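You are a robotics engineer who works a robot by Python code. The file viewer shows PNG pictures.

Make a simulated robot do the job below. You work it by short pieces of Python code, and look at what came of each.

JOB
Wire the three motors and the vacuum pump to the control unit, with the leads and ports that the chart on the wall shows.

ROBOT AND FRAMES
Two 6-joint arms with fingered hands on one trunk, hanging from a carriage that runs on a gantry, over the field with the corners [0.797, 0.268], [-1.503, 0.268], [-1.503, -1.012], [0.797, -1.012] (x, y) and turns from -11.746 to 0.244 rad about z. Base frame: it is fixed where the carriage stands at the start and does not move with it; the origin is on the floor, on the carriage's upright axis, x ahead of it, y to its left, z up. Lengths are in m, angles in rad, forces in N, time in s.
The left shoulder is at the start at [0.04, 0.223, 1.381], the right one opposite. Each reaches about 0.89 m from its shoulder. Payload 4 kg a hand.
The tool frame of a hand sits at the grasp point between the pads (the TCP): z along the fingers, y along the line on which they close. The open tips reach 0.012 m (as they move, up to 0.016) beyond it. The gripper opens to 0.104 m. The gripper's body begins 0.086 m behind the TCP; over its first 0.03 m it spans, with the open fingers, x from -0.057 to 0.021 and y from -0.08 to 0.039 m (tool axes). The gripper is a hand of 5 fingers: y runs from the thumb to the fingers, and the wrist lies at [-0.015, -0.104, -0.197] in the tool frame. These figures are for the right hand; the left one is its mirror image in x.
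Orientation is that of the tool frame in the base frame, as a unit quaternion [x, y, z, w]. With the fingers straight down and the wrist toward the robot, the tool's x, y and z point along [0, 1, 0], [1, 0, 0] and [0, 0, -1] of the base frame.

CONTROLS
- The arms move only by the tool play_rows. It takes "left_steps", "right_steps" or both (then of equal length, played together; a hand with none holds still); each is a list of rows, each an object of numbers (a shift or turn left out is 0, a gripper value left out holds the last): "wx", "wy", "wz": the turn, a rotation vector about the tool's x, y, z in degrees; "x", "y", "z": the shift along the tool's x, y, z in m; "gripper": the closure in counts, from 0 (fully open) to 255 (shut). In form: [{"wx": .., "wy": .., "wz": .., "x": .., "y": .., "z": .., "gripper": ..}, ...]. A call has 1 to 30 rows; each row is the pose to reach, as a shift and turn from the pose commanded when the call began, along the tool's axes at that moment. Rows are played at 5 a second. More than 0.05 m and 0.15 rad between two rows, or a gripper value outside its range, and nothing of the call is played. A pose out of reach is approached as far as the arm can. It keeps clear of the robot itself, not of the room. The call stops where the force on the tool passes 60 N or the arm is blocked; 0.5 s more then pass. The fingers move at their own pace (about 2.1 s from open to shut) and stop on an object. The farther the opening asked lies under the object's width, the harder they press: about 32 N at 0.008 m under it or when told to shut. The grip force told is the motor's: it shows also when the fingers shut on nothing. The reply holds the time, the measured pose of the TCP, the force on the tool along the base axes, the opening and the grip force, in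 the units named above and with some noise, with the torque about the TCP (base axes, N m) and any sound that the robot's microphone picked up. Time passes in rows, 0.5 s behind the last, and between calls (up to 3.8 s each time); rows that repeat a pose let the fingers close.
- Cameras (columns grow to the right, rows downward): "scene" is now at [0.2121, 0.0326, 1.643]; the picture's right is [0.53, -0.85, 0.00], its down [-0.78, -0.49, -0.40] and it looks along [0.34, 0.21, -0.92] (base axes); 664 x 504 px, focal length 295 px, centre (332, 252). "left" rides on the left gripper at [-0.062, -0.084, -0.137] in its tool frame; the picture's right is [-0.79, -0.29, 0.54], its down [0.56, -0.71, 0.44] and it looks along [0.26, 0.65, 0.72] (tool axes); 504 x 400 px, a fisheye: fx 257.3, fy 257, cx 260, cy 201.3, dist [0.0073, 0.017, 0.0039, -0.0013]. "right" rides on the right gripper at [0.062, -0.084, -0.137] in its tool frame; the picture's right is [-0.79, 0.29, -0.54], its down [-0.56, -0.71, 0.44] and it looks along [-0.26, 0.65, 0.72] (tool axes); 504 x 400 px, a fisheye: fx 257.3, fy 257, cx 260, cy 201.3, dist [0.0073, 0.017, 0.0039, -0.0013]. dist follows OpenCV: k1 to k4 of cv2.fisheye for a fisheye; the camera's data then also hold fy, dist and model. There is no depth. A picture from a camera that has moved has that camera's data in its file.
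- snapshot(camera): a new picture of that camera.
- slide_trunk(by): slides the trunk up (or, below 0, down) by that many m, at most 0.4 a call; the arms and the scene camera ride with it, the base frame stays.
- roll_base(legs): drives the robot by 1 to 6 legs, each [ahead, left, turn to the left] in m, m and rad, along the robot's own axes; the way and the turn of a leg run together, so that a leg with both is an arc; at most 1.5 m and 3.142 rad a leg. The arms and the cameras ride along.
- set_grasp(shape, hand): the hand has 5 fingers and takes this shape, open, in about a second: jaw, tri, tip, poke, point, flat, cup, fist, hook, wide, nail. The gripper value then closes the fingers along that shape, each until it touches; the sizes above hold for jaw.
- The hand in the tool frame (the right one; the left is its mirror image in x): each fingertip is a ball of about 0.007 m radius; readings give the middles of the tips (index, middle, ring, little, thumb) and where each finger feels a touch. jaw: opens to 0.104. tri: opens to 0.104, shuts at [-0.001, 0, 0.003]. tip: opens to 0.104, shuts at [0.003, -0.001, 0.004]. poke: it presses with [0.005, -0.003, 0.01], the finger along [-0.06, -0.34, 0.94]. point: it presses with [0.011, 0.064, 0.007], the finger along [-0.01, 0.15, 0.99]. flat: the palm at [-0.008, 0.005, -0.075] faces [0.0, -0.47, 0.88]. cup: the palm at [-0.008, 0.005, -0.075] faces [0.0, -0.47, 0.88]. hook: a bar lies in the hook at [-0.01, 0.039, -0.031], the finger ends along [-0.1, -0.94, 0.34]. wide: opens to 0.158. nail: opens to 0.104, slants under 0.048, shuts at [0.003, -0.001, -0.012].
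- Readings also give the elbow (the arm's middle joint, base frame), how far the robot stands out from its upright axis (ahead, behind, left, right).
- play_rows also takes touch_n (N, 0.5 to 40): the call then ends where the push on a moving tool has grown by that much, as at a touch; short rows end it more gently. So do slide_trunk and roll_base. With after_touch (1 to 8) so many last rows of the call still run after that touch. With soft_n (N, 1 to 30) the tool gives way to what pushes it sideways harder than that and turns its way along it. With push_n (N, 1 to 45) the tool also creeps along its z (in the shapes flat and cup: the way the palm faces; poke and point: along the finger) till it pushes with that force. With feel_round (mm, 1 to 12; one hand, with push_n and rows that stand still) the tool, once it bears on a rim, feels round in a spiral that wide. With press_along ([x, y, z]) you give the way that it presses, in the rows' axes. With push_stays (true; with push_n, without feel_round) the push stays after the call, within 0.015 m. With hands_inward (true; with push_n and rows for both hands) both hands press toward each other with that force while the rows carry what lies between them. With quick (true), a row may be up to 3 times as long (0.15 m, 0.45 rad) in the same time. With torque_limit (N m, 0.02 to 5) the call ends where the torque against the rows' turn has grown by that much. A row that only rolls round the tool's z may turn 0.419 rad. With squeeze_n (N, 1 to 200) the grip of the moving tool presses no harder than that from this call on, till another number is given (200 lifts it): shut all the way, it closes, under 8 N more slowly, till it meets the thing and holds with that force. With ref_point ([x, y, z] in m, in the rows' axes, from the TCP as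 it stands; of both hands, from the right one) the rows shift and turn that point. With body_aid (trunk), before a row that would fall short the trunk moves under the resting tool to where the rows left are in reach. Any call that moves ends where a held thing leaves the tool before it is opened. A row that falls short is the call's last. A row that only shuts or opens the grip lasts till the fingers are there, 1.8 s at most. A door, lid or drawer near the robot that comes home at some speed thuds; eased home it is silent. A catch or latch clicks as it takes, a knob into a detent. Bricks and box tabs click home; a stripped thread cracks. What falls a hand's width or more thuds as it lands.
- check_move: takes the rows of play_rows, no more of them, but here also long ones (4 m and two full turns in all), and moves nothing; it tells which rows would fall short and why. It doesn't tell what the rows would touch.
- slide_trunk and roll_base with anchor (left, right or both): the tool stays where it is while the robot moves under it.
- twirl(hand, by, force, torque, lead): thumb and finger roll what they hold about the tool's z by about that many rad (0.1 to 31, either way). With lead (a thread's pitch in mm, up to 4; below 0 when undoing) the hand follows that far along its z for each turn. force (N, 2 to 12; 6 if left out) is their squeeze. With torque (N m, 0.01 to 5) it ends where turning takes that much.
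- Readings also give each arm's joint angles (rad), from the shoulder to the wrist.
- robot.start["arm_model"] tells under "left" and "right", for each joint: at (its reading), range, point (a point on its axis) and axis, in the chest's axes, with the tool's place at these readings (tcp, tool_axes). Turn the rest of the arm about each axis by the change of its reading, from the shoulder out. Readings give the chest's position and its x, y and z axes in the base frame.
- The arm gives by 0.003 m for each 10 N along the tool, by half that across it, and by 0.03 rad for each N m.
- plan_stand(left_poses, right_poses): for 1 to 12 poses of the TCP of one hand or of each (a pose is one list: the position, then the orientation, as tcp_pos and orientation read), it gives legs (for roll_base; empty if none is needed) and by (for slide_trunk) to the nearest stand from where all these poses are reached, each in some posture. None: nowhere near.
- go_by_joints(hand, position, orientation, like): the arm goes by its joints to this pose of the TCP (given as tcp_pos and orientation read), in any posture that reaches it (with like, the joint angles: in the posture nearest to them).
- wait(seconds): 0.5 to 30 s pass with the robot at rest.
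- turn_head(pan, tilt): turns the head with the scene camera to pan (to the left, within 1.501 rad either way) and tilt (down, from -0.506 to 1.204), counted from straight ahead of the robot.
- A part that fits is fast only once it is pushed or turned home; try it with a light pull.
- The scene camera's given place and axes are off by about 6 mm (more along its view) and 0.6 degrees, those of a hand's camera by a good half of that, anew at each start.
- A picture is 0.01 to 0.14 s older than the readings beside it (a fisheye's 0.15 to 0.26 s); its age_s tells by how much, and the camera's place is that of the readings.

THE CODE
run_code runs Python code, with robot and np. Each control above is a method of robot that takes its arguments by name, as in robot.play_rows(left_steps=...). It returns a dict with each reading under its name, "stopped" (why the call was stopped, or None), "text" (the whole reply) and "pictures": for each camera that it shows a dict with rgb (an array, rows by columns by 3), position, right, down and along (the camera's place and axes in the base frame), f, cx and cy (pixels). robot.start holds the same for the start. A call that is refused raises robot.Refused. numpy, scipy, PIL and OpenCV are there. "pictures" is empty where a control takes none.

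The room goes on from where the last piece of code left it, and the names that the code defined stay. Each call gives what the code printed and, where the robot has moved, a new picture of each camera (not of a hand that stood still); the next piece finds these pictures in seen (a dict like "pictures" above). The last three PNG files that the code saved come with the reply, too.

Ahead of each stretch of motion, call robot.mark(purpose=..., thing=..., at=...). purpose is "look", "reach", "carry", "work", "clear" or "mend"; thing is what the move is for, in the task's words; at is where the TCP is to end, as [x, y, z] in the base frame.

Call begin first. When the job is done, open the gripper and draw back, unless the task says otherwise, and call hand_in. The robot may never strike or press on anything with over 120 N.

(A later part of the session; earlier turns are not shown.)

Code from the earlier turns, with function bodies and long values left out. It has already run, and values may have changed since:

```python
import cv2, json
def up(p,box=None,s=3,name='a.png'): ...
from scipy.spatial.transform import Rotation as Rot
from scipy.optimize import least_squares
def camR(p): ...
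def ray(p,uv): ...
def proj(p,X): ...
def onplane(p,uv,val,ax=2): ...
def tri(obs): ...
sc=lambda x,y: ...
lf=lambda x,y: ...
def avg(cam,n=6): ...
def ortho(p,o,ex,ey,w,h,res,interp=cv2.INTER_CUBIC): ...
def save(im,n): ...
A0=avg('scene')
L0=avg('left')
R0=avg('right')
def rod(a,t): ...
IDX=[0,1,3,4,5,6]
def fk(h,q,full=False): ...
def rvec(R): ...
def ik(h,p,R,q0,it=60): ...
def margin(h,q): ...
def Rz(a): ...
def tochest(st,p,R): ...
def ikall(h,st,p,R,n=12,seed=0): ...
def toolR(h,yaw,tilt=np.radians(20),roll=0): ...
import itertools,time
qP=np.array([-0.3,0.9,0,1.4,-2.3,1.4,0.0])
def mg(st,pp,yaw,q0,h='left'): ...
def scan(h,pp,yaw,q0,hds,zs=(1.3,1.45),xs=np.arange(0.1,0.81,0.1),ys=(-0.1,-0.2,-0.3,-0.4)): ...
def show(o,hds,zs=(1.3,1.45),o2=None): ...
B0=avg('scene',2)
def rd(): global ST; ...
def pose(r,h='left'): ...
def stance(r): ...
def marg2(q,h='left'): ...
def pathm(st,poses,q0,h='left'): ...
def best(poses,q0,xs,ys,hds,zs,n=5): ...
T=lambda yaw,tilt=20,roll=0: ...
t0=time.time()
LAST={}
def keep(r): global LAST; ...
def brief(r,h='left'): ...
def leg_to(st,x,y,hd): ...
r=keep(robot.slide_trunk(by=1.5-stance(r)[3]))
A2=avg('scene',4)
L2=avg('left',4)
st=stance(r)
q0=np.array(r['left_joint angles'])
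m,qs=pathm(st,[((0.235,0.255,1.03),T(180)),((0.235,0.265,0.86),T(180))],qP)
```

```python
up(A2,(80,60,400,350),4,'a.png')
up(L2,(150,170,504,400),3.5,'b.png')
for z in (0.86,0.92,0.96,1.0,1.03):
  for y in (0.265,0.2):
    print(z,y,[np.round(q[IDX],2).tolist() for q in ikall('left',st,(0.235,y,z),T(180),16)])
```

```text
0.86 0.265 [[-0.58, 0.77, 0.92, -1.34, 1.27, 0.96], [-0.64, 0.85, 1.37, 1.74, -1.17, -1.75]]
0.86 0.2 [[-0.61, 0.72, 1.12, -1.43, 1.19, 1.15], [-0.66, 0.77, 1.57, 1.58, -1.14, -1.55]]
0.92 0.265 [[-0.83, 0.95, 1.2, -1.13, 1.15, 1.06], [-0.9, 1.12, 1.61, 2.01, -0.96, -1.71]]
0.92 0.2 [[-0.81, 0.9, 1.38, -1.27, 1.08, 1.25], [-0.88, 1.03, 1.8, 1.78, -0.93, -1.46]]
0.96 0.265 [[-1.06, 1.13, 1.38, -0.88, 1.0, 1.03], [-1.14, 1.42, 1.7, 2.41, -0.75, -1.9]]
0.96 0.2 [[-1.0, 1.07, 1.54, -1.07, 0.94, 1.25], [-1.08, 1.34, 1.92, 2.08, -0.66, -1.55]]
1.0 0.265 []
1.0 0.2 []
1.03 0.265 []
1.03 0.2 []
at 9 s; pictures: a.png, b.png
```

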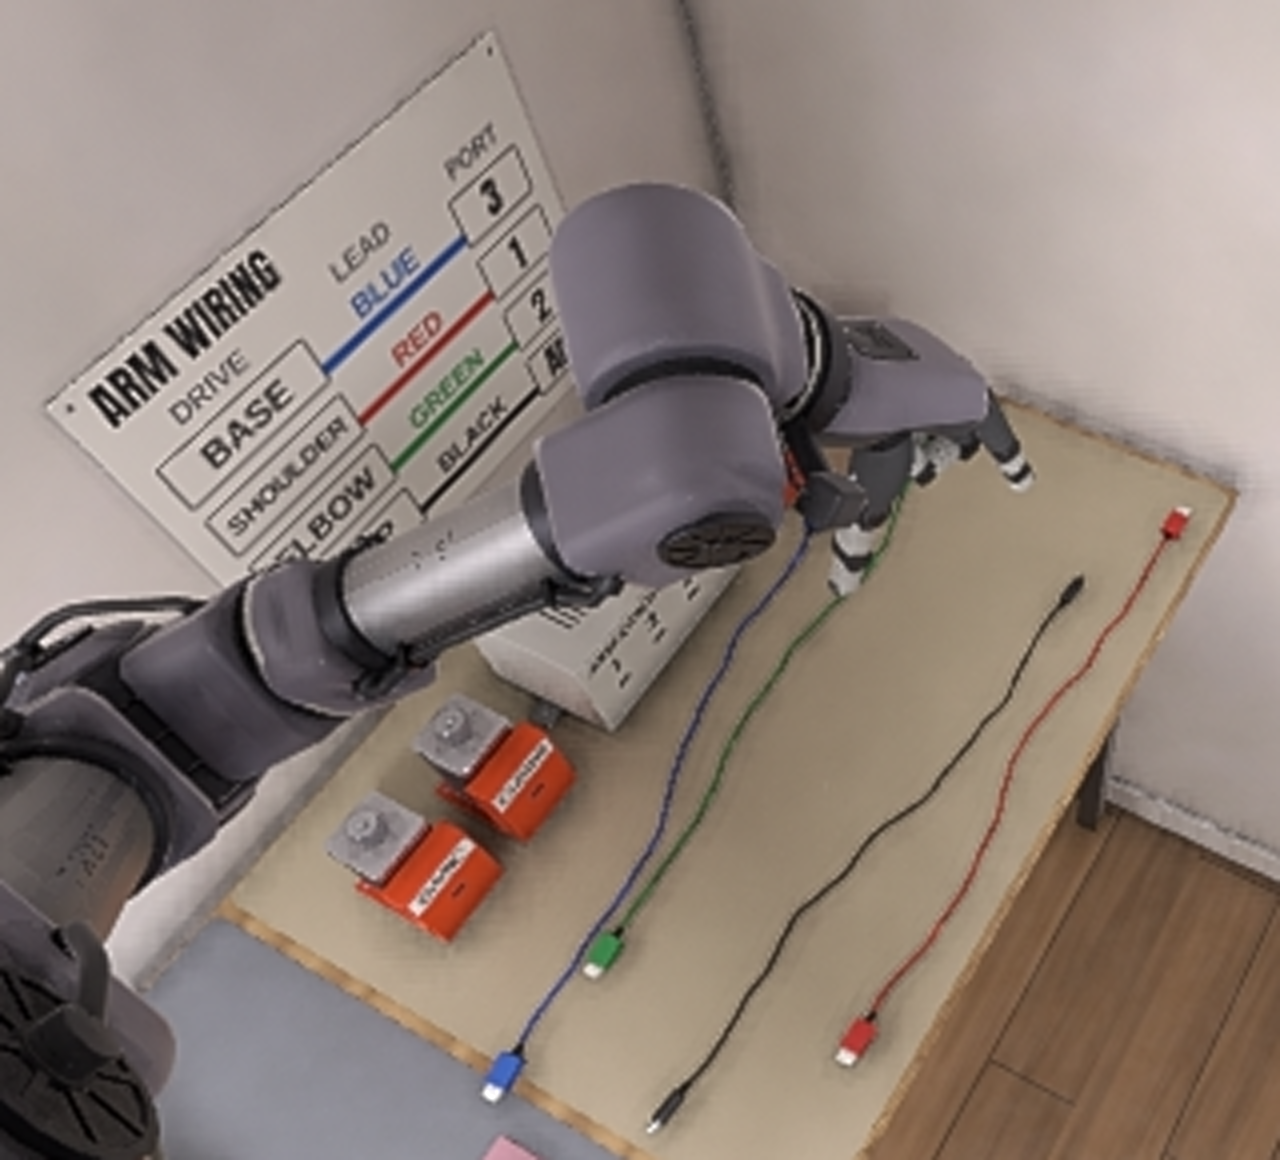

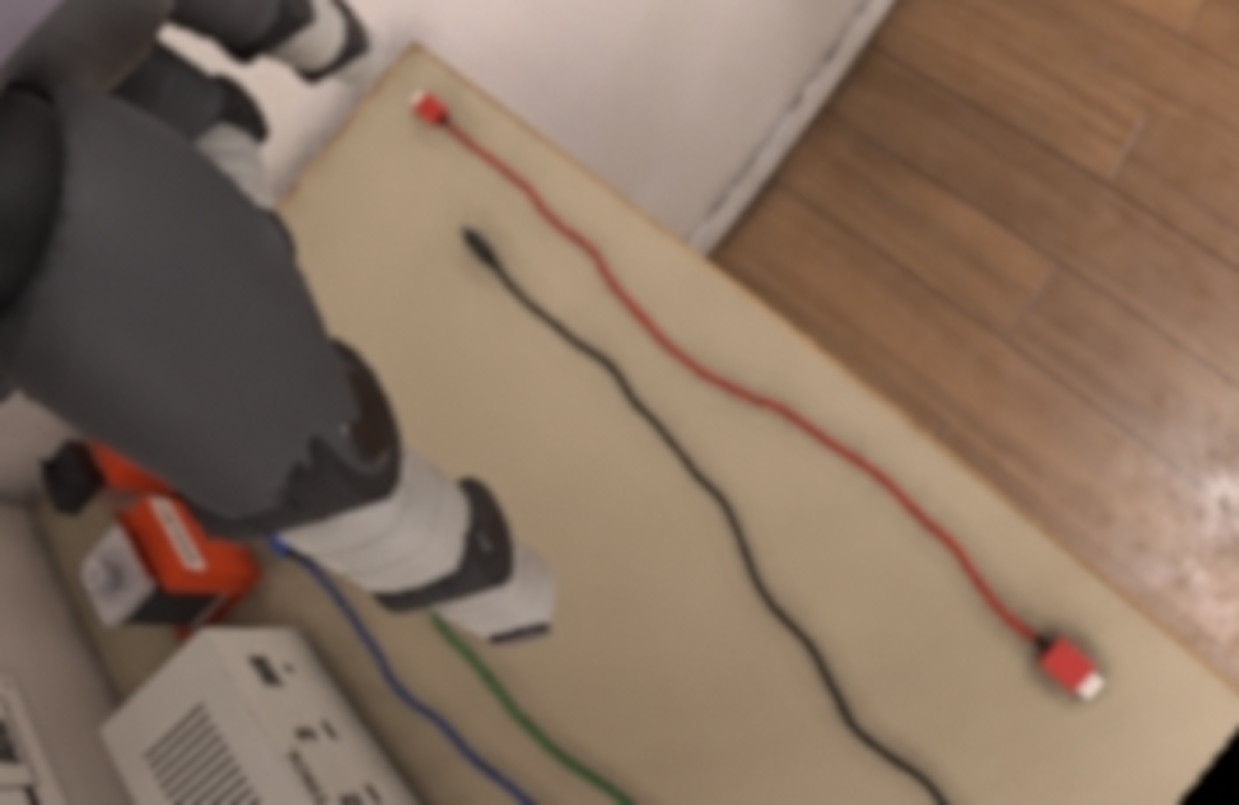

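```python
def world(st,q,h='left'):
    p_,R_,P_,Ax=fk(h,q,True); Rw=Rz(st[2]); o=np.array([st[0],st[1],st[3]])
    return Rw@p_+o,Rw@R_,P_@Rw.T+o,Ax@Rw.T
p_,R_,P_,Ax=world(st,q0); print(p_,P_,Ax, 'forearm offset along j6', (P_[3]-P_[4])@Ax[4])
m,qs=pathm(st,[((0.235,0.265,0.86),T(180)),((0.25,0.24,0.96),T(180))],qP); print(m,qs)
qt=qs[-1]
for s in np.linspace(0,1,11):
    q=q0+(qt-q0)*s; p_,R_,P_,Ax=world(st,q)
    print(round(s,1),p_.round(2),P_[4].round(2),(P_[4]+0.1*Ax[4]).round(2),P_[2].round(2))
```

```text
[0.5854 0.055  1.2271] [[ 0.119  -0.0222  1.4971]
 [ 0.1432  0.0441  1.4971]
 [ 0.2681  0.2848  1.2831]
 [ 0.3434  0.2204  1.3126]
 [ 0.4924  0.1048  1.4242]
 [ 0.5235  0.0935  1.3804]] [[-0.3428 -0.9394  0.    ]
 [ 0.9392 -0.3427  0.021 ]
 [-0.1985 -0.5918 -0.7813]
 [-0.5046  0.7451 -0.4362]
 [-0.6875 -0.6523 -0.3191]
 [-0.566   0.2059  0.7984]] forearm offset along j6 0.06259666000000004
0.16392464988969002 [array([-0.5812,  0.7731,  0.    ,  0.9151, -1.3397,  1.2676,  0.9639]), array([-0.988 ,  1.1064,  0.    ,  1.4162, -0.9783,  1.0091,  1.1388])]
0.0 [0.59 0.06 1.23] [0.49 0.1  1.42] [0.42 0.04 1.39] [0.27 0.28 1.28]
0.1 [0.62 0.08 1.21] [0.5  0.12 1.39] [0.44 0.06 1.35] [0.25 0.3  1.29]
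0.2 [0.65 0.1  1.19] [0.5  0.14 1.36] [0.44 0.08 1.3 ] [0.23 0.31 1.29]
0.3 [0.66 0.12 1.18] [0.49 0.16 1.32] [0.44 0.11 1.26] [0.22 0.32 1.3 ]
0.4 [0.66 0.13 1.16] [0.48 0.19 1.29] [0.43 0.14 1.21] [0.2  0.33 1.31]
0.5 [0.64 0.13 1.13] [0.47 0.21 1.26] [0.42 0.18 1.18] [0.19 0.34 1.32]
0.6 [0.6  0.13 1.09] [0.45 0.23 1.23] [0.4  0.23 1.14] [0.17 0.35 1.33]
0.7 [0.54 0.14 1.05] [0.43 0.26 1.2 ] [0.37 0.27 1.12] [0.16 0.35 1.34]
0.8 [0.46 0.15 1.  ] [0.4  0.28 1.18] [0.34 0.32 1.1 ] [0.16 0.36 1.36]
0.9 [0.36 0.19 0.97] [0.37 0.31 1.16] [0.31 0.37 1.1 ] [0.15 0.37 1.37]
1.0 [0.25 0.24 0.96] [0.33 0.34 1.14] [0.27 0.42 1.1 ] [0.14 0.37 1.39]
at 9 s; pictures: none, as the robot has not moved
```

```python
def quat(R): return Rot.from_matrix(R).as_quat().tolist()
robot.mark(purpose="reach",thing="blue lead, near plug",at=[0.235,0.265,0.86])
r=keep(robot.go_by_joints(hand='left',position=[0.25,0.24,0.96],orientation=quat(T(180)),like=qt.tolist())); brief(r)
L3=avg('left',6); A3=avg('scene',3)
up(L3,None,3,'a.png')
```

```text
t 12.8 stop None tcp [0.2489, 0.2412, 0.9592] F [0.4, 0.2, -0.3] M [0.03, 0.0, 0.04] w 0.1039 ff 0.1 q [-0.988, 1.107, 0.0, 1.415, -0.977, 1.012, 1.138] st [ 0.029 -0.152 -0.35   1.497]
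at 13 s; pictures: scene, left, a.png
```

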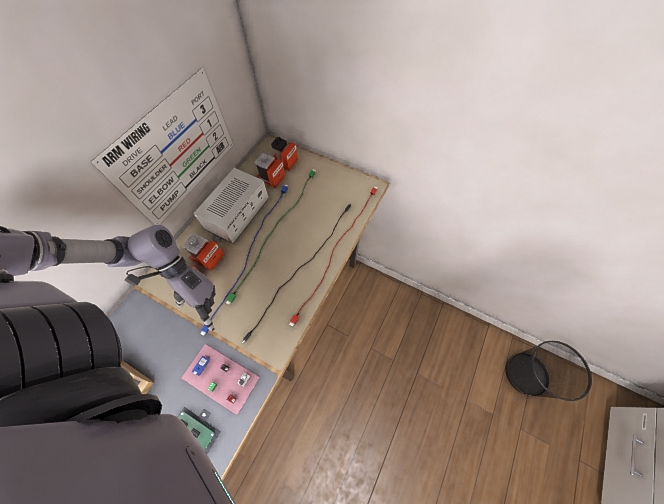

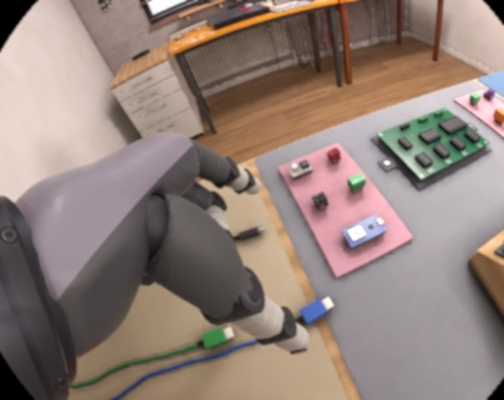

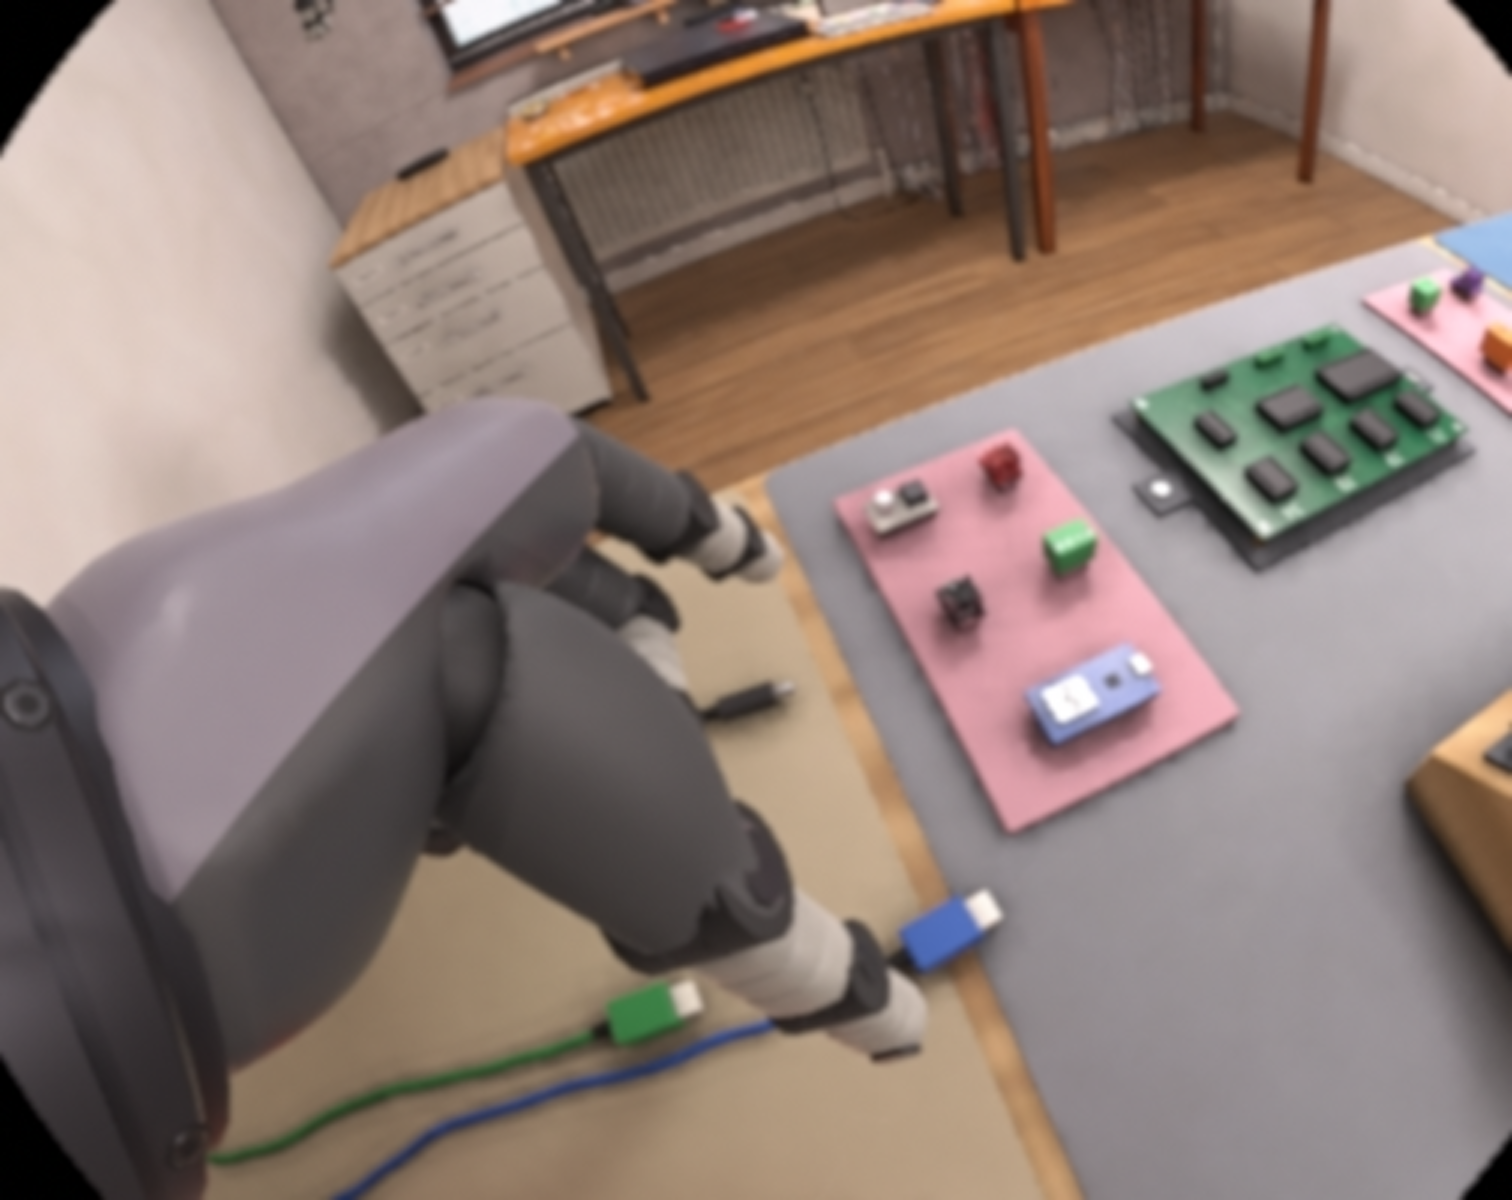

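```python
from scipy import ndimage as ndi
def blob(p,X,col,rad=0.022):
    uv=proj(p,X); dist=np.linalg.norm(np.array(X)-p['position']); s=p['f']/dist
    R=int(rad*s*1.6+5); K=6
    M=np.array([[K,0,(R-uv[0])*K],[0,K,(R-uv[1])*K]],float)
    im=cv2.warpAffine(p['rgb'].astype(np.float32),M,(2*R*K,2*R*K),flags=cv2.INTER_CUBIC)
    r_,g_,b_=im[...,0],im[...,1],im[...,2]
    sc_={'b':b_-r_,'g':g_-r_,'r':r_-g_,'k':-(r_+g_+b_)/3}[col]
    bg=np.median(sc_); pk=np.percentile(sc_,99.3)
    m=(sc_>(bg+pk)/2).astype(np.uint8)
    k=max(3,int((0.009 if col!='k' else 0.007)*s*K))|1
    m=cv2.morphologyEx(m,cv2.MORPH_OPEN,cv2.getStructuringElement(cv2.MORPH_ELLIPSE,(k,k)))
    lab,n=ndi.label(m)
    if n==0: return None
    cs=np.array(ndi.center_of_mass(m,lab,range(1,n+1)))[:,::-1]
    c=cs[np.argmin(np.linalg.norm(cs-R*K,axis=1))]
    return (c-R*K)/K+uv
PL={'bn':((0.232,0.265,0.856),'b'),'gn':((0.347,0.256,0.856),'g'),'kn':((0.272,0.14,0.856),'k'),'rn':((0.385,0.042,0.856),'r'),
    'bf':((0.797,0.345,0.856),'b'),'gf':((0.917,0.29,0.856),'g'),'kf':((0.835,0.088,0.856),'k'),'rf':((0.955,0.037,0.856),'r')}
V={'A0':(A0,'bn gn kn rn bf gf kf rf'),'A3':(A3,'bn gn kn rn bf gf kf rf'),'B0':(B0,'kf rf'),'L0':(L0,'gn bf gf kf rf'),'L2':(L2,'rn kf rf'),'L3':(L3,'bn gn kn'),'R0':(R0,'kf rf')}
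OBS=[]
for vn,(p,names) in V.items():
    for n in names.split():
        uv=blob(p,*PL[n]); OBS.append((vn,n,uv)); print(vn,n,None if uv is None else uv.round(2),(uv-proj(p,PL[n][0])).round(1) if uv is not None else '')
def corr(p,c):
    q=dict(p); R=camR(p); q['position']=p['position']+R@c[:3]; R2=R@Rot.from_rotvec(c[3:]).as_matrix()
    q['right'],q['down'],q['along']=R2[:,0],R2[:,1],R2[:,2]; return q
names=list(PL)
def res(x):
    cs={'A':x[:6],'B':x[:6],'L':x[6:12],'R':x[12:18]}; z=x[18]; out=[]
    for vn,n,uv in OBS:
        if uv is None: continue
        i=names.index(n); X=np.r_[x[19+2*i:21+2*i],z]
        out+=list((proj(corr(V[vn][0],cs[vn[0]]),X)-uv)/(0.3 if n[0]!='k' else 0.6))
    out+=list(x[:3]/[.004,.004,.007])+list(x[3:6]/.007)+list(x[6:9]/.0025)+list(x[9:12]/.004)+list(x[12:15]/.0025)+list(x[15:18]/.004)
    return np.array(out)
x0=np.r_[np.zeros(18),0.856,np.concatenate([PL[n][0][:2] for n in names])]
s=least_squares(res,x0,loss='soft_l1'); x=s.x
print(x[:6],x[6:12],x[12:18],x[18]); print({n:x[19+2*i:21+2*i].round(4) for i,n in enumerate(names)}); print(res(x).round(1))
cov=np.linalg.inv(s.jac.T@s.jac); print(np.sqrt(np.diag(cov)))
CS,CL=x[:6].copy(),x[6:12].copy()
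```

```text
A0 bn [261.31 323.  ] [ 0.1 -0.4]
A0 gn [289.14 289.31] [-0.2 -0.1]
A0 kn [309.71 335.76] [ 0.6 -0.4]
A0 rn [363.65 319.14] [-0.  0.]
A0 bf [345.53 165.58] [-0.2  0.2]
A0 gf [377.02 148.99] [-0.4  0.4]
A0 kf [420.27 191.57] [-0.5  0.2]
A0 rf [450.25 172.81] [-0.1  0.2]
A3 bn [204.66 328.58] [-0.   1.4]
A3 gn [230.79 297.1 ] [0.5 0.3]
A3 kn [247.81 335.13] [ 2.  -0.3]
A3 rn [294.26 318.55] [0.9 0.4]
A3 bf [283.78 188.63] [0.4 0.1]
A3 gf [311.49 173.29] [0.2 0.4]
A3 kf [347.32 207.59] [0.5 0.1]
A3 rf [373.23 190.64] [0.5 0.4]
B0 kf [ 45.53 456.06] [ 8.7 -7.3]
B0 rf [ 31.88 411.96] [ 8.7 -5.8]
L0 gn [466.92 308.1 ] [ 2.5 -3.8]
L0 bf [299.57 147.61] [8.1 0.8]
L0 gf [298.14 109.35] [7.1 0.7]
L0 kf [376.99  80.49] [5.5 3.2]
L0 rf [364.36  52.59] [5.4 0.7]
L2 rn [454.43 359.51] [ 4.2 -9. ]
L2 kf [287.61 241.47] [ 8.2 -3.2]
L2 rf [272.53 200.88] [ 7.1 -3.6]
L3 bn [313.04 311.11] [ 2.9 -1.7]
L3 gn [213.47 337.72] [11.7 -3.5]
L3 kn [225.36 243.2 ] [-14.6  12.9]
R0 kf [45.45 45.51] [ 2.7 14.9]
R0 rf [101.12  36.76] [ 1.9 13.1]
[ 0.0033  0.0066  0.0089 -0.0096  0.0061  0.0081] [-0.0008 -0.0009  0.0017 -0.0091  0.004   0.0094] [ 0.0016 -0.0009  0.0003 -0.0003  0.0014  0.0035] 0.829529885916725
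{'bn': array([0.2293, 0.2595]), 'gn': array([0.3449, 0.2488]), 'kn': array([0.2861, 0.1393]), 'rn': array([0.3824, 0.0311]), 'bf': array([0.7997, 0.333 ]), 'gf': array([0.9192, 0.2762]), 'kf': array([0.8367, 0.0737]), 'rf': array([0.9577, 0.0199])}
[ -0.4   0.6  -0.    0.8   1.1 -11.7  -0.3  -0.3   0.    0.4   0.2   0.2   0.    0.1  -0.    0.1   2.1  -3.5  -0.3   0.9   0.2  -9.1  -0.1   0.3
  -0.5   0.4  -0.1  -0.4  -0.3   0.2   0.7  -0.8   0.4   0.9  -0.5  -0.4  -0.3   0.5  -0.4  -0.6   0.1   0.1  -0.   -2.3  -0.3   1.3   0.1  -0.3
   0.1  -0.8   2.    1.1   0.3  -0.   -1.2  -0.   17.5  -0.4  -0.2  -1.1   0.2   0.4   0.8   1.6   1.3  -1.4   0.9   1.2  -0.3  -0.4   0.7  -2.3
   1.    2.3   0.7  -0.4   0.1  -0.1   0.3   0.9]
[0.0025 0.0031 0.0023 0.0024 0.0029 0.0017 0.0015 0.0018 0.0018 0.003  0.0037 0.0022 0.0027 0.0024 0.0022 0.0035 0.0037 0.0049 0.0027 0.0009 0.0008
 0.0006 0.0009 0.0022 0.0014 0.001  0.0008 0.0017 0.0015 0.002  0.0017 0.0016 0.0015 0.0018 0.0016]
at 13 s; pictures: none, as the robot has not moved
```

```python
OBS=[o for o in OBS if not (o[1]=='kn' and o[0]!='A0')]
s=least_squares(res,x,loss='soft_l1'); x=s.x
print(x[:6],x[6:12],x[18]); PP={n:np.r_[x[19+2*i:21+2*i],x[18]] for i,n in enumerate(names)}; print(PP)
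CS,CL=x[:6].copy(),x[6:12].copy()
save(ortho(corr(L3,CL),(0.19,0.30,x[18]+0.002),(1,0,0),(0,-1,0),0.2,0.08,0.00015),'a.png')
from scipy.spatial.transform import Slerp
def cmdpose(h='left'): return pose(LAST,h)
def mkrows(p0,R0,wps,vmax=0.03,wmax=0.12,g=None,g0=None,smooth=True,hold=0):
    """wps: list of (p,R) waypoints in base frame; returns rows relative to (p0,R0)"""
    Ps=[np.asarray(p0,float)]+[np.asarray(w[0],float) for w in wps]; Rs=[R0]+[w[1] for w in wps]
    L=[max(np.linalg.norm(Ps[i+1]-Ps[i])/vmax,np.linalg.norm(rvec(Rs[i+1]@Rs[i].T))/wmax,1e-3) for i in range(len(wps))]
    c=np.r_[0,np.cumsum(L)]; n=max(1,int(np.ceil(c[-1]*(1.2 if smooth else 1))))
    sl=Slerp(c,Rot.from_matrix(Rs)); rows=[]; poses=[]
    for i in range(1,n+1):
        u=i/n
        if smooth: u=u-0.2*np.sin(2*np.pi*u)/(2*np.pi)
        t=min(u*c[-1],c[-1]); p=np.array([np.interp(t,c,[a[k] for a in Ps]) for k in range(3)]); R=sl(t).as_matrix()
        d=R0.T@(p-Ps[0]); w=np.degrees(Rot.from_matrix(R0.T@R).as_rotvec())
        row=dict(x=float(d[0]),y=float(d[1]),z=float(d[2]),wx=float(w[0]),wy=float(w[1]),wz=float(w[2]))
        if g is not None: row['gripper']=float(g)
        rows.append(row); poses.append((p,R))
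    rows+= [dict(rows[-1]) for _ in range(hold)]
    return rows,poses
def go(wps,vmax=0.03,wmax=0.12,g=None,hold=0,check=True,smooth=True,**kw):
    p0,R0=cmdpose(); rows,poses=mkrows(p0,R0,wps,vmax,wmax,g,hold=hold,smooth=smooth)
    if check:
        m,qs=pathm(stance(LAST),poses,np.array(LAST['left_joint angles']))
        assert m>-0.25 and len(qs)==len(poses),('ik',m,len(qs),len(poses))
    r=keep(robot.play_rows(left_steps=rows,**kw)); brief(r); return r
def gcount(w): return 255*(1-w/0.104)
```

```text
[ 0.0032  0.0064  0.0084 -0.0096  0.0059  0.0077] [-0.0009 -0.0006  0.0016 -0.0092  0.0036  0.0088] 0.8297356022235256
{'bn': array([0.2296, 0.2597, 0.8297]), 'gn': array([0.3449, 0.2491, 0.8297]), 'kn': array([0.2698, 0.131 , 0.8297]), 'rn': array([0.3824, 0.0313, 0.8297]), 'bf': array([0.7996, 0.3336, 0.8297]), 'gf': array([0.9192, 0.2768, 0.8297]), 'kf': array([0.8368, 0.0741, 0.8297]), 'rf': array([0.9578, 0.0204, 0.8297])}
at 13 s; pictures: a.png
```

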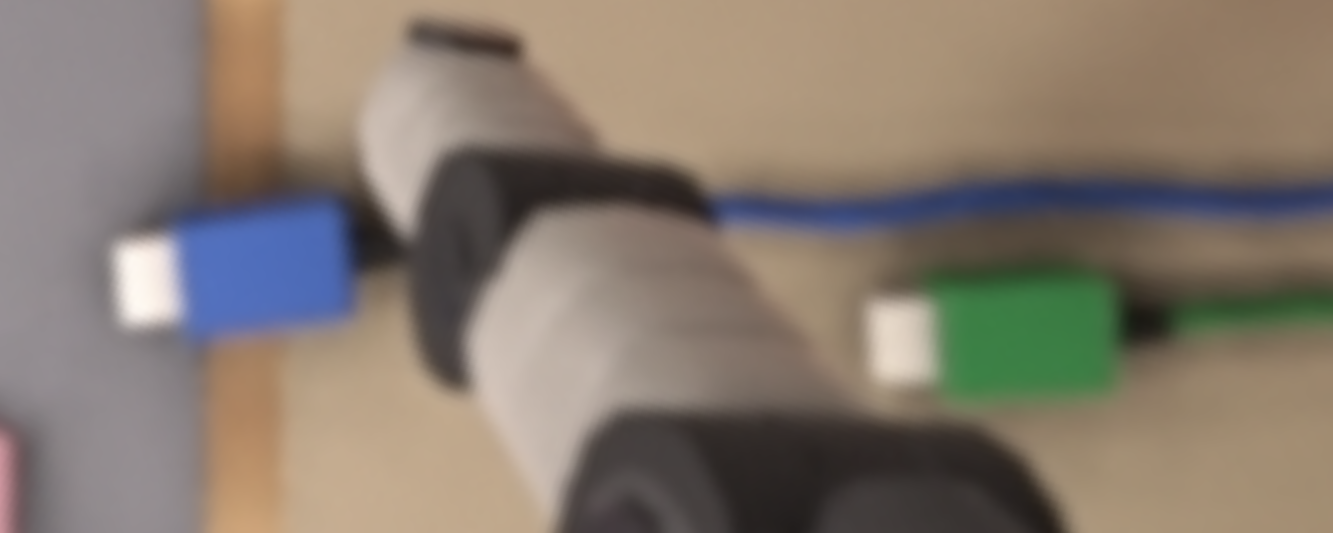

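```python
r=go([((0.2305,0.260,0.866),T(186.5))],g=gcount(0.031),hold=1)
print(r['left_fingertips'])
L4=avg('left',6); A4=avg('scene',3)
up(L4,(150,150,400,400),5,'a.png')
up(A4,(130,230,270,360),8,'b.png')
```

```text
t 14.3 stop None tcp [0.2316, 0.2589, 0.8661] F [0.0, 0.2, 0.0] M [-0.03, -0.03, -0.01] w 0.0351 ff 16.4 q [-0.651, 0.78, 0.0, 0.976, -1.236, 1.196, 1.028] st [ 0.029 -0.152 -0.35   1.497]
[[-0.0078, 0.0198, -0.0128], [0.0105, -0.004, -0.0484], [0.0268, -0.0069, -0.0566], [0.0414, -0.01, -0.0627], [-0.0008, -0.0211, -0.0141]]
at 14 s; pictures: scene, left, a.png, b.png
```

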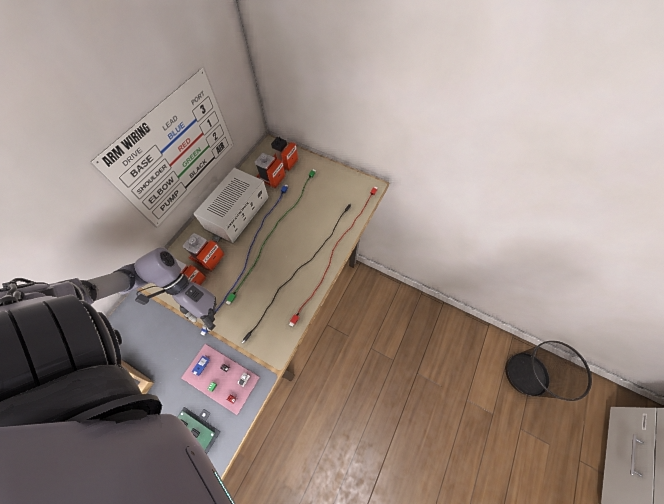

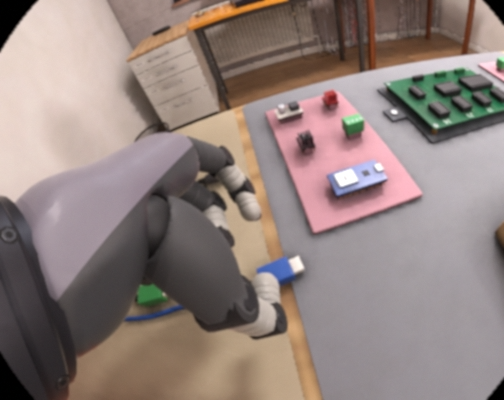

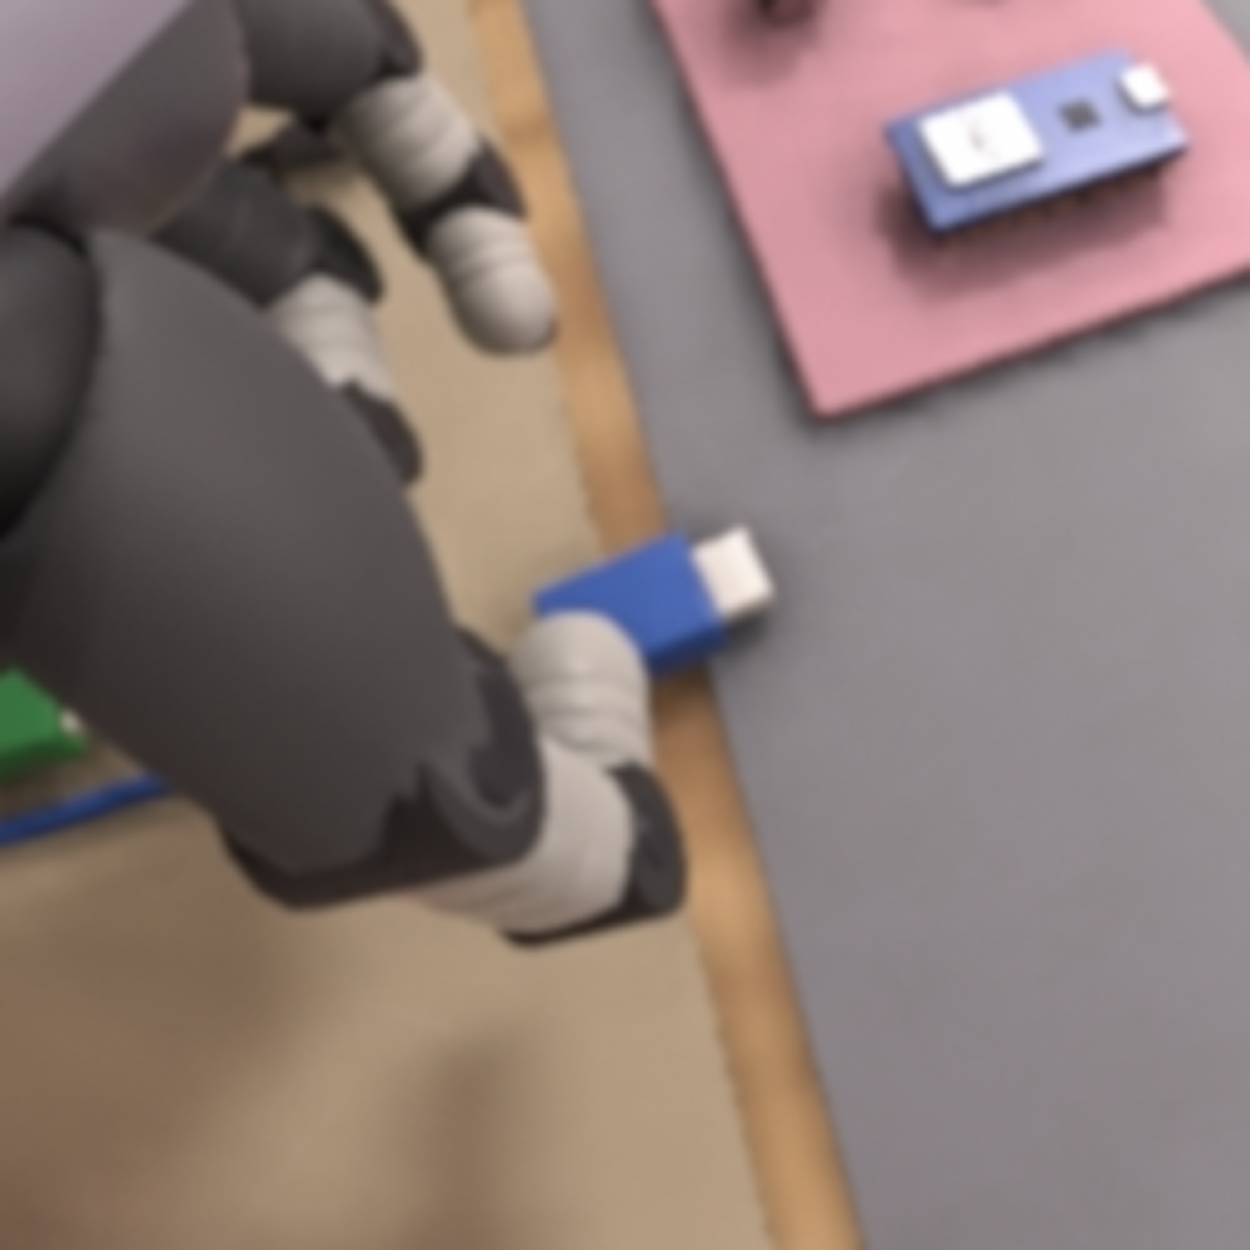

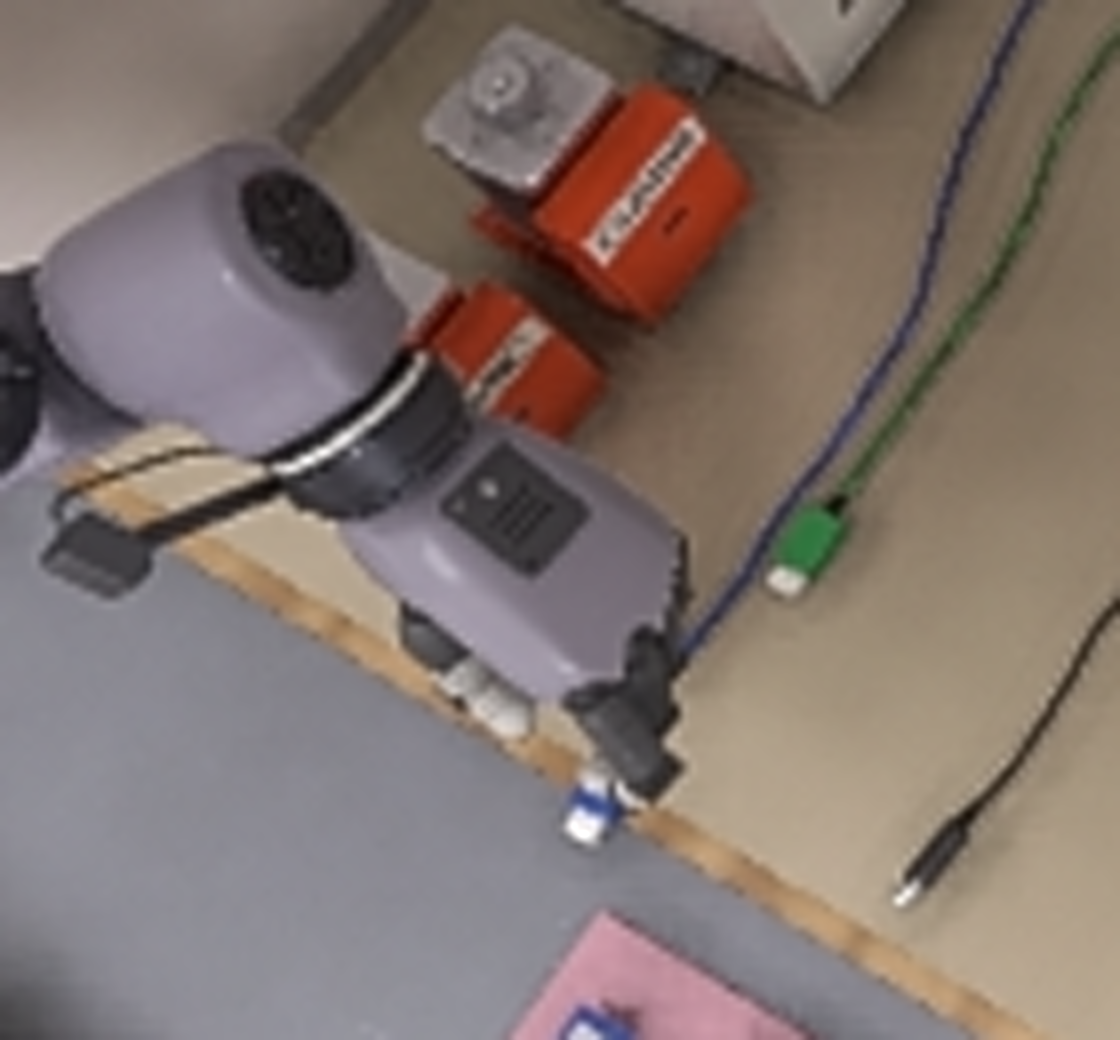

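```python
r=keep(robot.wait(seconds=0.5)); brief(r); print(r['left_fingertips'])
L4=avg('left',8)
from scipy.special import ndtr
def boxfaces(c,h):
    F=[]
    for ax in range(3):
        for sg in (1,-1):
            a,b=[(1,2),(2,0),(0,1)][ax]; pts=[]
            for sa,sb in ((1,1),(-1,1),(-1,-1),(1,-1)):
                v=np.zeros(3); v[ax]=sg*h[ax]; v[a]=sa*h[a]; v[b]=sb*h[b]; pts.append(c+v)
            n=np.zeros(3); n[ax]=sg; F.append((np.array(pts),n))
    return F
def plugboxes(D):
    Lb,Wb,Hb,Lm,Wm,Hm=D
    return [boxfaces(np.array([-Lb/2,0,0]),(Lb/2,Wb/2,Hb/2)),boxfaces(np.array([Lm/2,0,0]),(Lm/2,Wm/2,Hm/2))]  # origin: middle of the body's front face
SS=3
def cover(uv,GX,GY):
    a=0.5*np.sum(uv[:,0]*np.roll(uv[:,1],-1)-uv[:,1]*np.roll(uv[:,0],-1)); m=1.0
    for i in range(len(uv)):
        p,q=uv[i],uv[(i+1)%len(uv)]; e=q-p; e=e/(np.linalg.norm(e)+1e-9)
        d=np.sign(a)*(e[0]*(GY-p[1])-e[1]*(GX-p[0])); m=m*np.clip(d*SS+0.5,0,1)
    return m
class View:
    def __init__(s,p,c,rad,maskfn=None,sig=1.1):
        s.p=p; uv=proj(p,c); R=int(rad*p['f']/np.linalg.norm(c-p['position']))+4
        s.x0,s.y0=max(0,int(uv[0])-R),max(0,int(uv[1])-R); s.x1,s.y1=min(p['rgb'].shape[1],int(uv[0])+R),min(p['rgb'].shape[0],int(uv[1])+R)
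        s.im=(p['rgb'][s.y0:s.y1,s.x0:s.x1].astype(float)/255)**GAM; s.h,s.w=s.im.shape[:2]
        s.GX,s.GY=np.meshgrid((s.x0+(np.arange(s.w*SS)+.5)/SS-.5).astype(np.float32),(s.y0+(np.arange(s.h*SS)+.5)/SS-.5).astype(np.float32))
        s.X,s.Y=np.meshgrid(np.arange(s.x0,s.x1),np.arange(s.y0,s.y1))
        s.ok=np.ones((s.h,s.w),bool) if maskfn is None else ~maskfn(s.X,s.Y); s.sig=sig; s.sel=None
    def layers(s,boxes,P,R,p=None):
        p=p or s.p; cam=R.T@(p['position']-P); order=[0,1] if cam[0]>0 else [1,0]; Ls=[]
        for bi in order:
            new=[cover(proj(p,f@R.T+P).astype(np.float32),s.GX,s.GY) if n@(cam-f[0])>0 else None for f,n in boxes[bi]]
            new=[a for a in new if a is not None]; tot=np.clip(sum(new),0,1)
            Ls=[a*(1-tot) for a in Ls]+new
        return [cv2.GaussianBlur(cv2.resize(a.astype(np.float32),(s.w,s.h),interpolation=cv2.INTER_AREA),(0,0),s.sig) for a in Ls]
    def resid(s,boxes,P,R,p=None,ret=False):
        Ls=s.layers(boxes,P,R,p); tot=np.clip(sum(Ls),0,1)
        if s.sel is None:
            s.sel=s.ok&(cv2.dilate((tot>0.5).astype(np.uint8),cv2.getStructuringElement(cv2.MORPH_ELLIPSE,(9,9)))>0)
            ys,xs=np.nonzero(s.sel); s.cx,s.cy,s.sc=xs.mean(),ys.mean(),max(xs.std(),ys.std())
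        u=(s.X-s.x0-s.cx)/s.sc; v=(s.Y-s.y0-s.cy)/s.sc; bg=1-tot
        B=np.stack(Ls+[bg*u**i*v**j for i in range(4) for j in range(4-i)],-1)
        A=B[s.sel]; y=s.im[s.sel]; nL=len(Ls)
        C=np.linalg.solve(A.T@A+1e-3*np.eye(A.shape[1]),A.T@y)
        for _ in range(1):
            e=np.linalg.norm(A@C-y,axis=1); w=1/(1+(e/0.06)**2); Aw=A*w[:,None]
            C=np.linalg.solve(Aw.T@A+1e-3*np.eye(A.shape[1]),Aw.T@y)
        if ret: return B@C
        return (A@C-y).ravel()
    def show(s,boxes,P,R,p=None,K=8):
        p=p or s.p; a=cv2.resize((s.im**(1/GAM)*255).astype(np.uint8),None,fx=K,fy=K,interpolation=cv2.INTER_CUBIC)
        m=np.clip(s.resid(boxes,P,R,p,True),0,1)**(1/GAM); m[~s.sel]=s.im[~s.sel]**(1/GAM)*0.5
        b=cv2.resize((m*255).astype(np.uint8),None,fx=K,fy=K,interpolation=cv2.INTER_CUBIC); cam=R.T@(p['position']-P)
        for bx in boxes:
            for f,n in bx:
                if n@(cam-f[0])>0:
                    uv=(proj(p,f@R.T+P)-[s.x0,s.y0]+.5)*K-.5
                    cv2.polylines(a,[np.round(uv*16).astype(np.int32)],True,(255,255,0),1,cv2.LINE_AA,4)
        return np.concatenate([a,b],1)
GAM=1.0
def polymask(*polys):
    from matplotlib.path import Path
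    return lambda X,Y: np.any([Path(np.array(pl)).contains_points(np.stack([X.ravel(),Y.ravel()],1)).reshape(X.shape) for pl in polys],0)
def circmask(*cs): return lambda X,Y: np.any([(X-c[0])**2+(Y-c[1])**2<c[2]**2 for c in cs],0)
def stack(ims):
    w=max(a.shape[1] for a in ims); return np.concatenate([np.pad(a,((0,0),(0,w-a.shape[1]),(0,0))) for a in ims],0)
c3,c4=corr(L3,CL),corr(L4,CL)
Pb=np.array([0.2168,0.2582,0.8297]); Pg=np.array([0.3315,0.2487,0.8297])
vs=[View(c3,PP['bn']+[-.005,0,0],0.026,circmask((286,327,15))),View(c4,PP['bn']+[-.005,0,0],0.026,circmask((266,286,16.5),(268,298,16))),View(c3,PP['gn']+[-.005,0,0],0.026,circmask((225,305,21))),View(corr(L0,CL),PP['gn']+[-.005,0,0],0.026)]
def f(x):
    bx=plugboxes(x[8:14]/1000); 
    for v in vs: v.sig=x[14]
    out=[vs[i].resid(bx,x[0:3]/1000,Rz(np.radians(x[3]))) for i in (0,1)]+[vs[i].resid(bx,x[4:7]/1000,Rz(np.radians(x[7]))) for i in (2,3)]
    return np.concatenate(out+[[(x[2]-x[6])*0.1]])
x0=np.r_[Pb*1000,186.5,Pg*1000,182,26,17,9,10,12,4.5,1.1]
def lsq(f,x0,step,iters=15,fs=0.03):
    x=np.array(x0,float); lam=1e-3; cost=lambda r:np.sum(np.log1p((r/fs)**2)); r=f(x)
    for _ in range(iters):
        J=np.stack([(f(x+np.eye(len(x))[i]*step[i])-r) for i in range(len(x))],1); w=1/(1+(r/fs)**2)
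        H=(J*w[:,None]).T@J; g=(J*w[:,None]).T@r; okk=False
        for _ in range(6):
            dx=-np.linalg.solve(H+lam*np.diag(np.diag(H))+1e-12*np.eye(len(x)),g); r2=f(x+dx*step)
            if cost(r2)<cost(r): x=x+dx*step; r=r2; lam/=3; okk=True; break
            lam*=8
        if not okk or np.abs(dx).max()<0.1: break
    return x,np.sqrt(np.mean(r**2))
t0=time.time(); xx,e=lsq(f,x0,np.r_[.1,.1,.1,.3,.1,.1,.1,.3,[.1]*6,.03]); print(xx,e,time.time()-t0)
bx=plugboxes(xx[8:14]/1000)
save(stack([vs[i].show(bx,xx[4*(i//2):4*(i//2)+3]/1000,Rz(np.radians(xx[3+4*(i//2)]))) for i in range(4)]),'a.png')
```

```text
t 14.8 stop None tcp [0.2315, 0.2591, 0.8662] F [0.2, 0.3, 0.8] M [0.01, 0.02, 0.03] w 0.0312 ff 0.1 q [-0.651, 0.782, 0.0, 0.977, -1.236, 1.194, 1.028] st [ 0.029 -0.152 -0.35   1.497]
[[-0.0081, 0.0216, -0.0127], [0.0097, -0.0037, -0.0472], [0.0263, -0.0073, -0.0547], [0.0422, -0.0093, -0.0621], [-0.0004, -0.024, -0.0127]]
[217.7322 259.8367 835.1243 186.618  331.0993 248.0032 828.1378 183.8189  24.2678  16.1888   7.925    8.6842  11.6538   3.2329   1.297 ] 0.040653833110797274 4.865660667419434
at 15 s; pictures: scene, left, a.png
```

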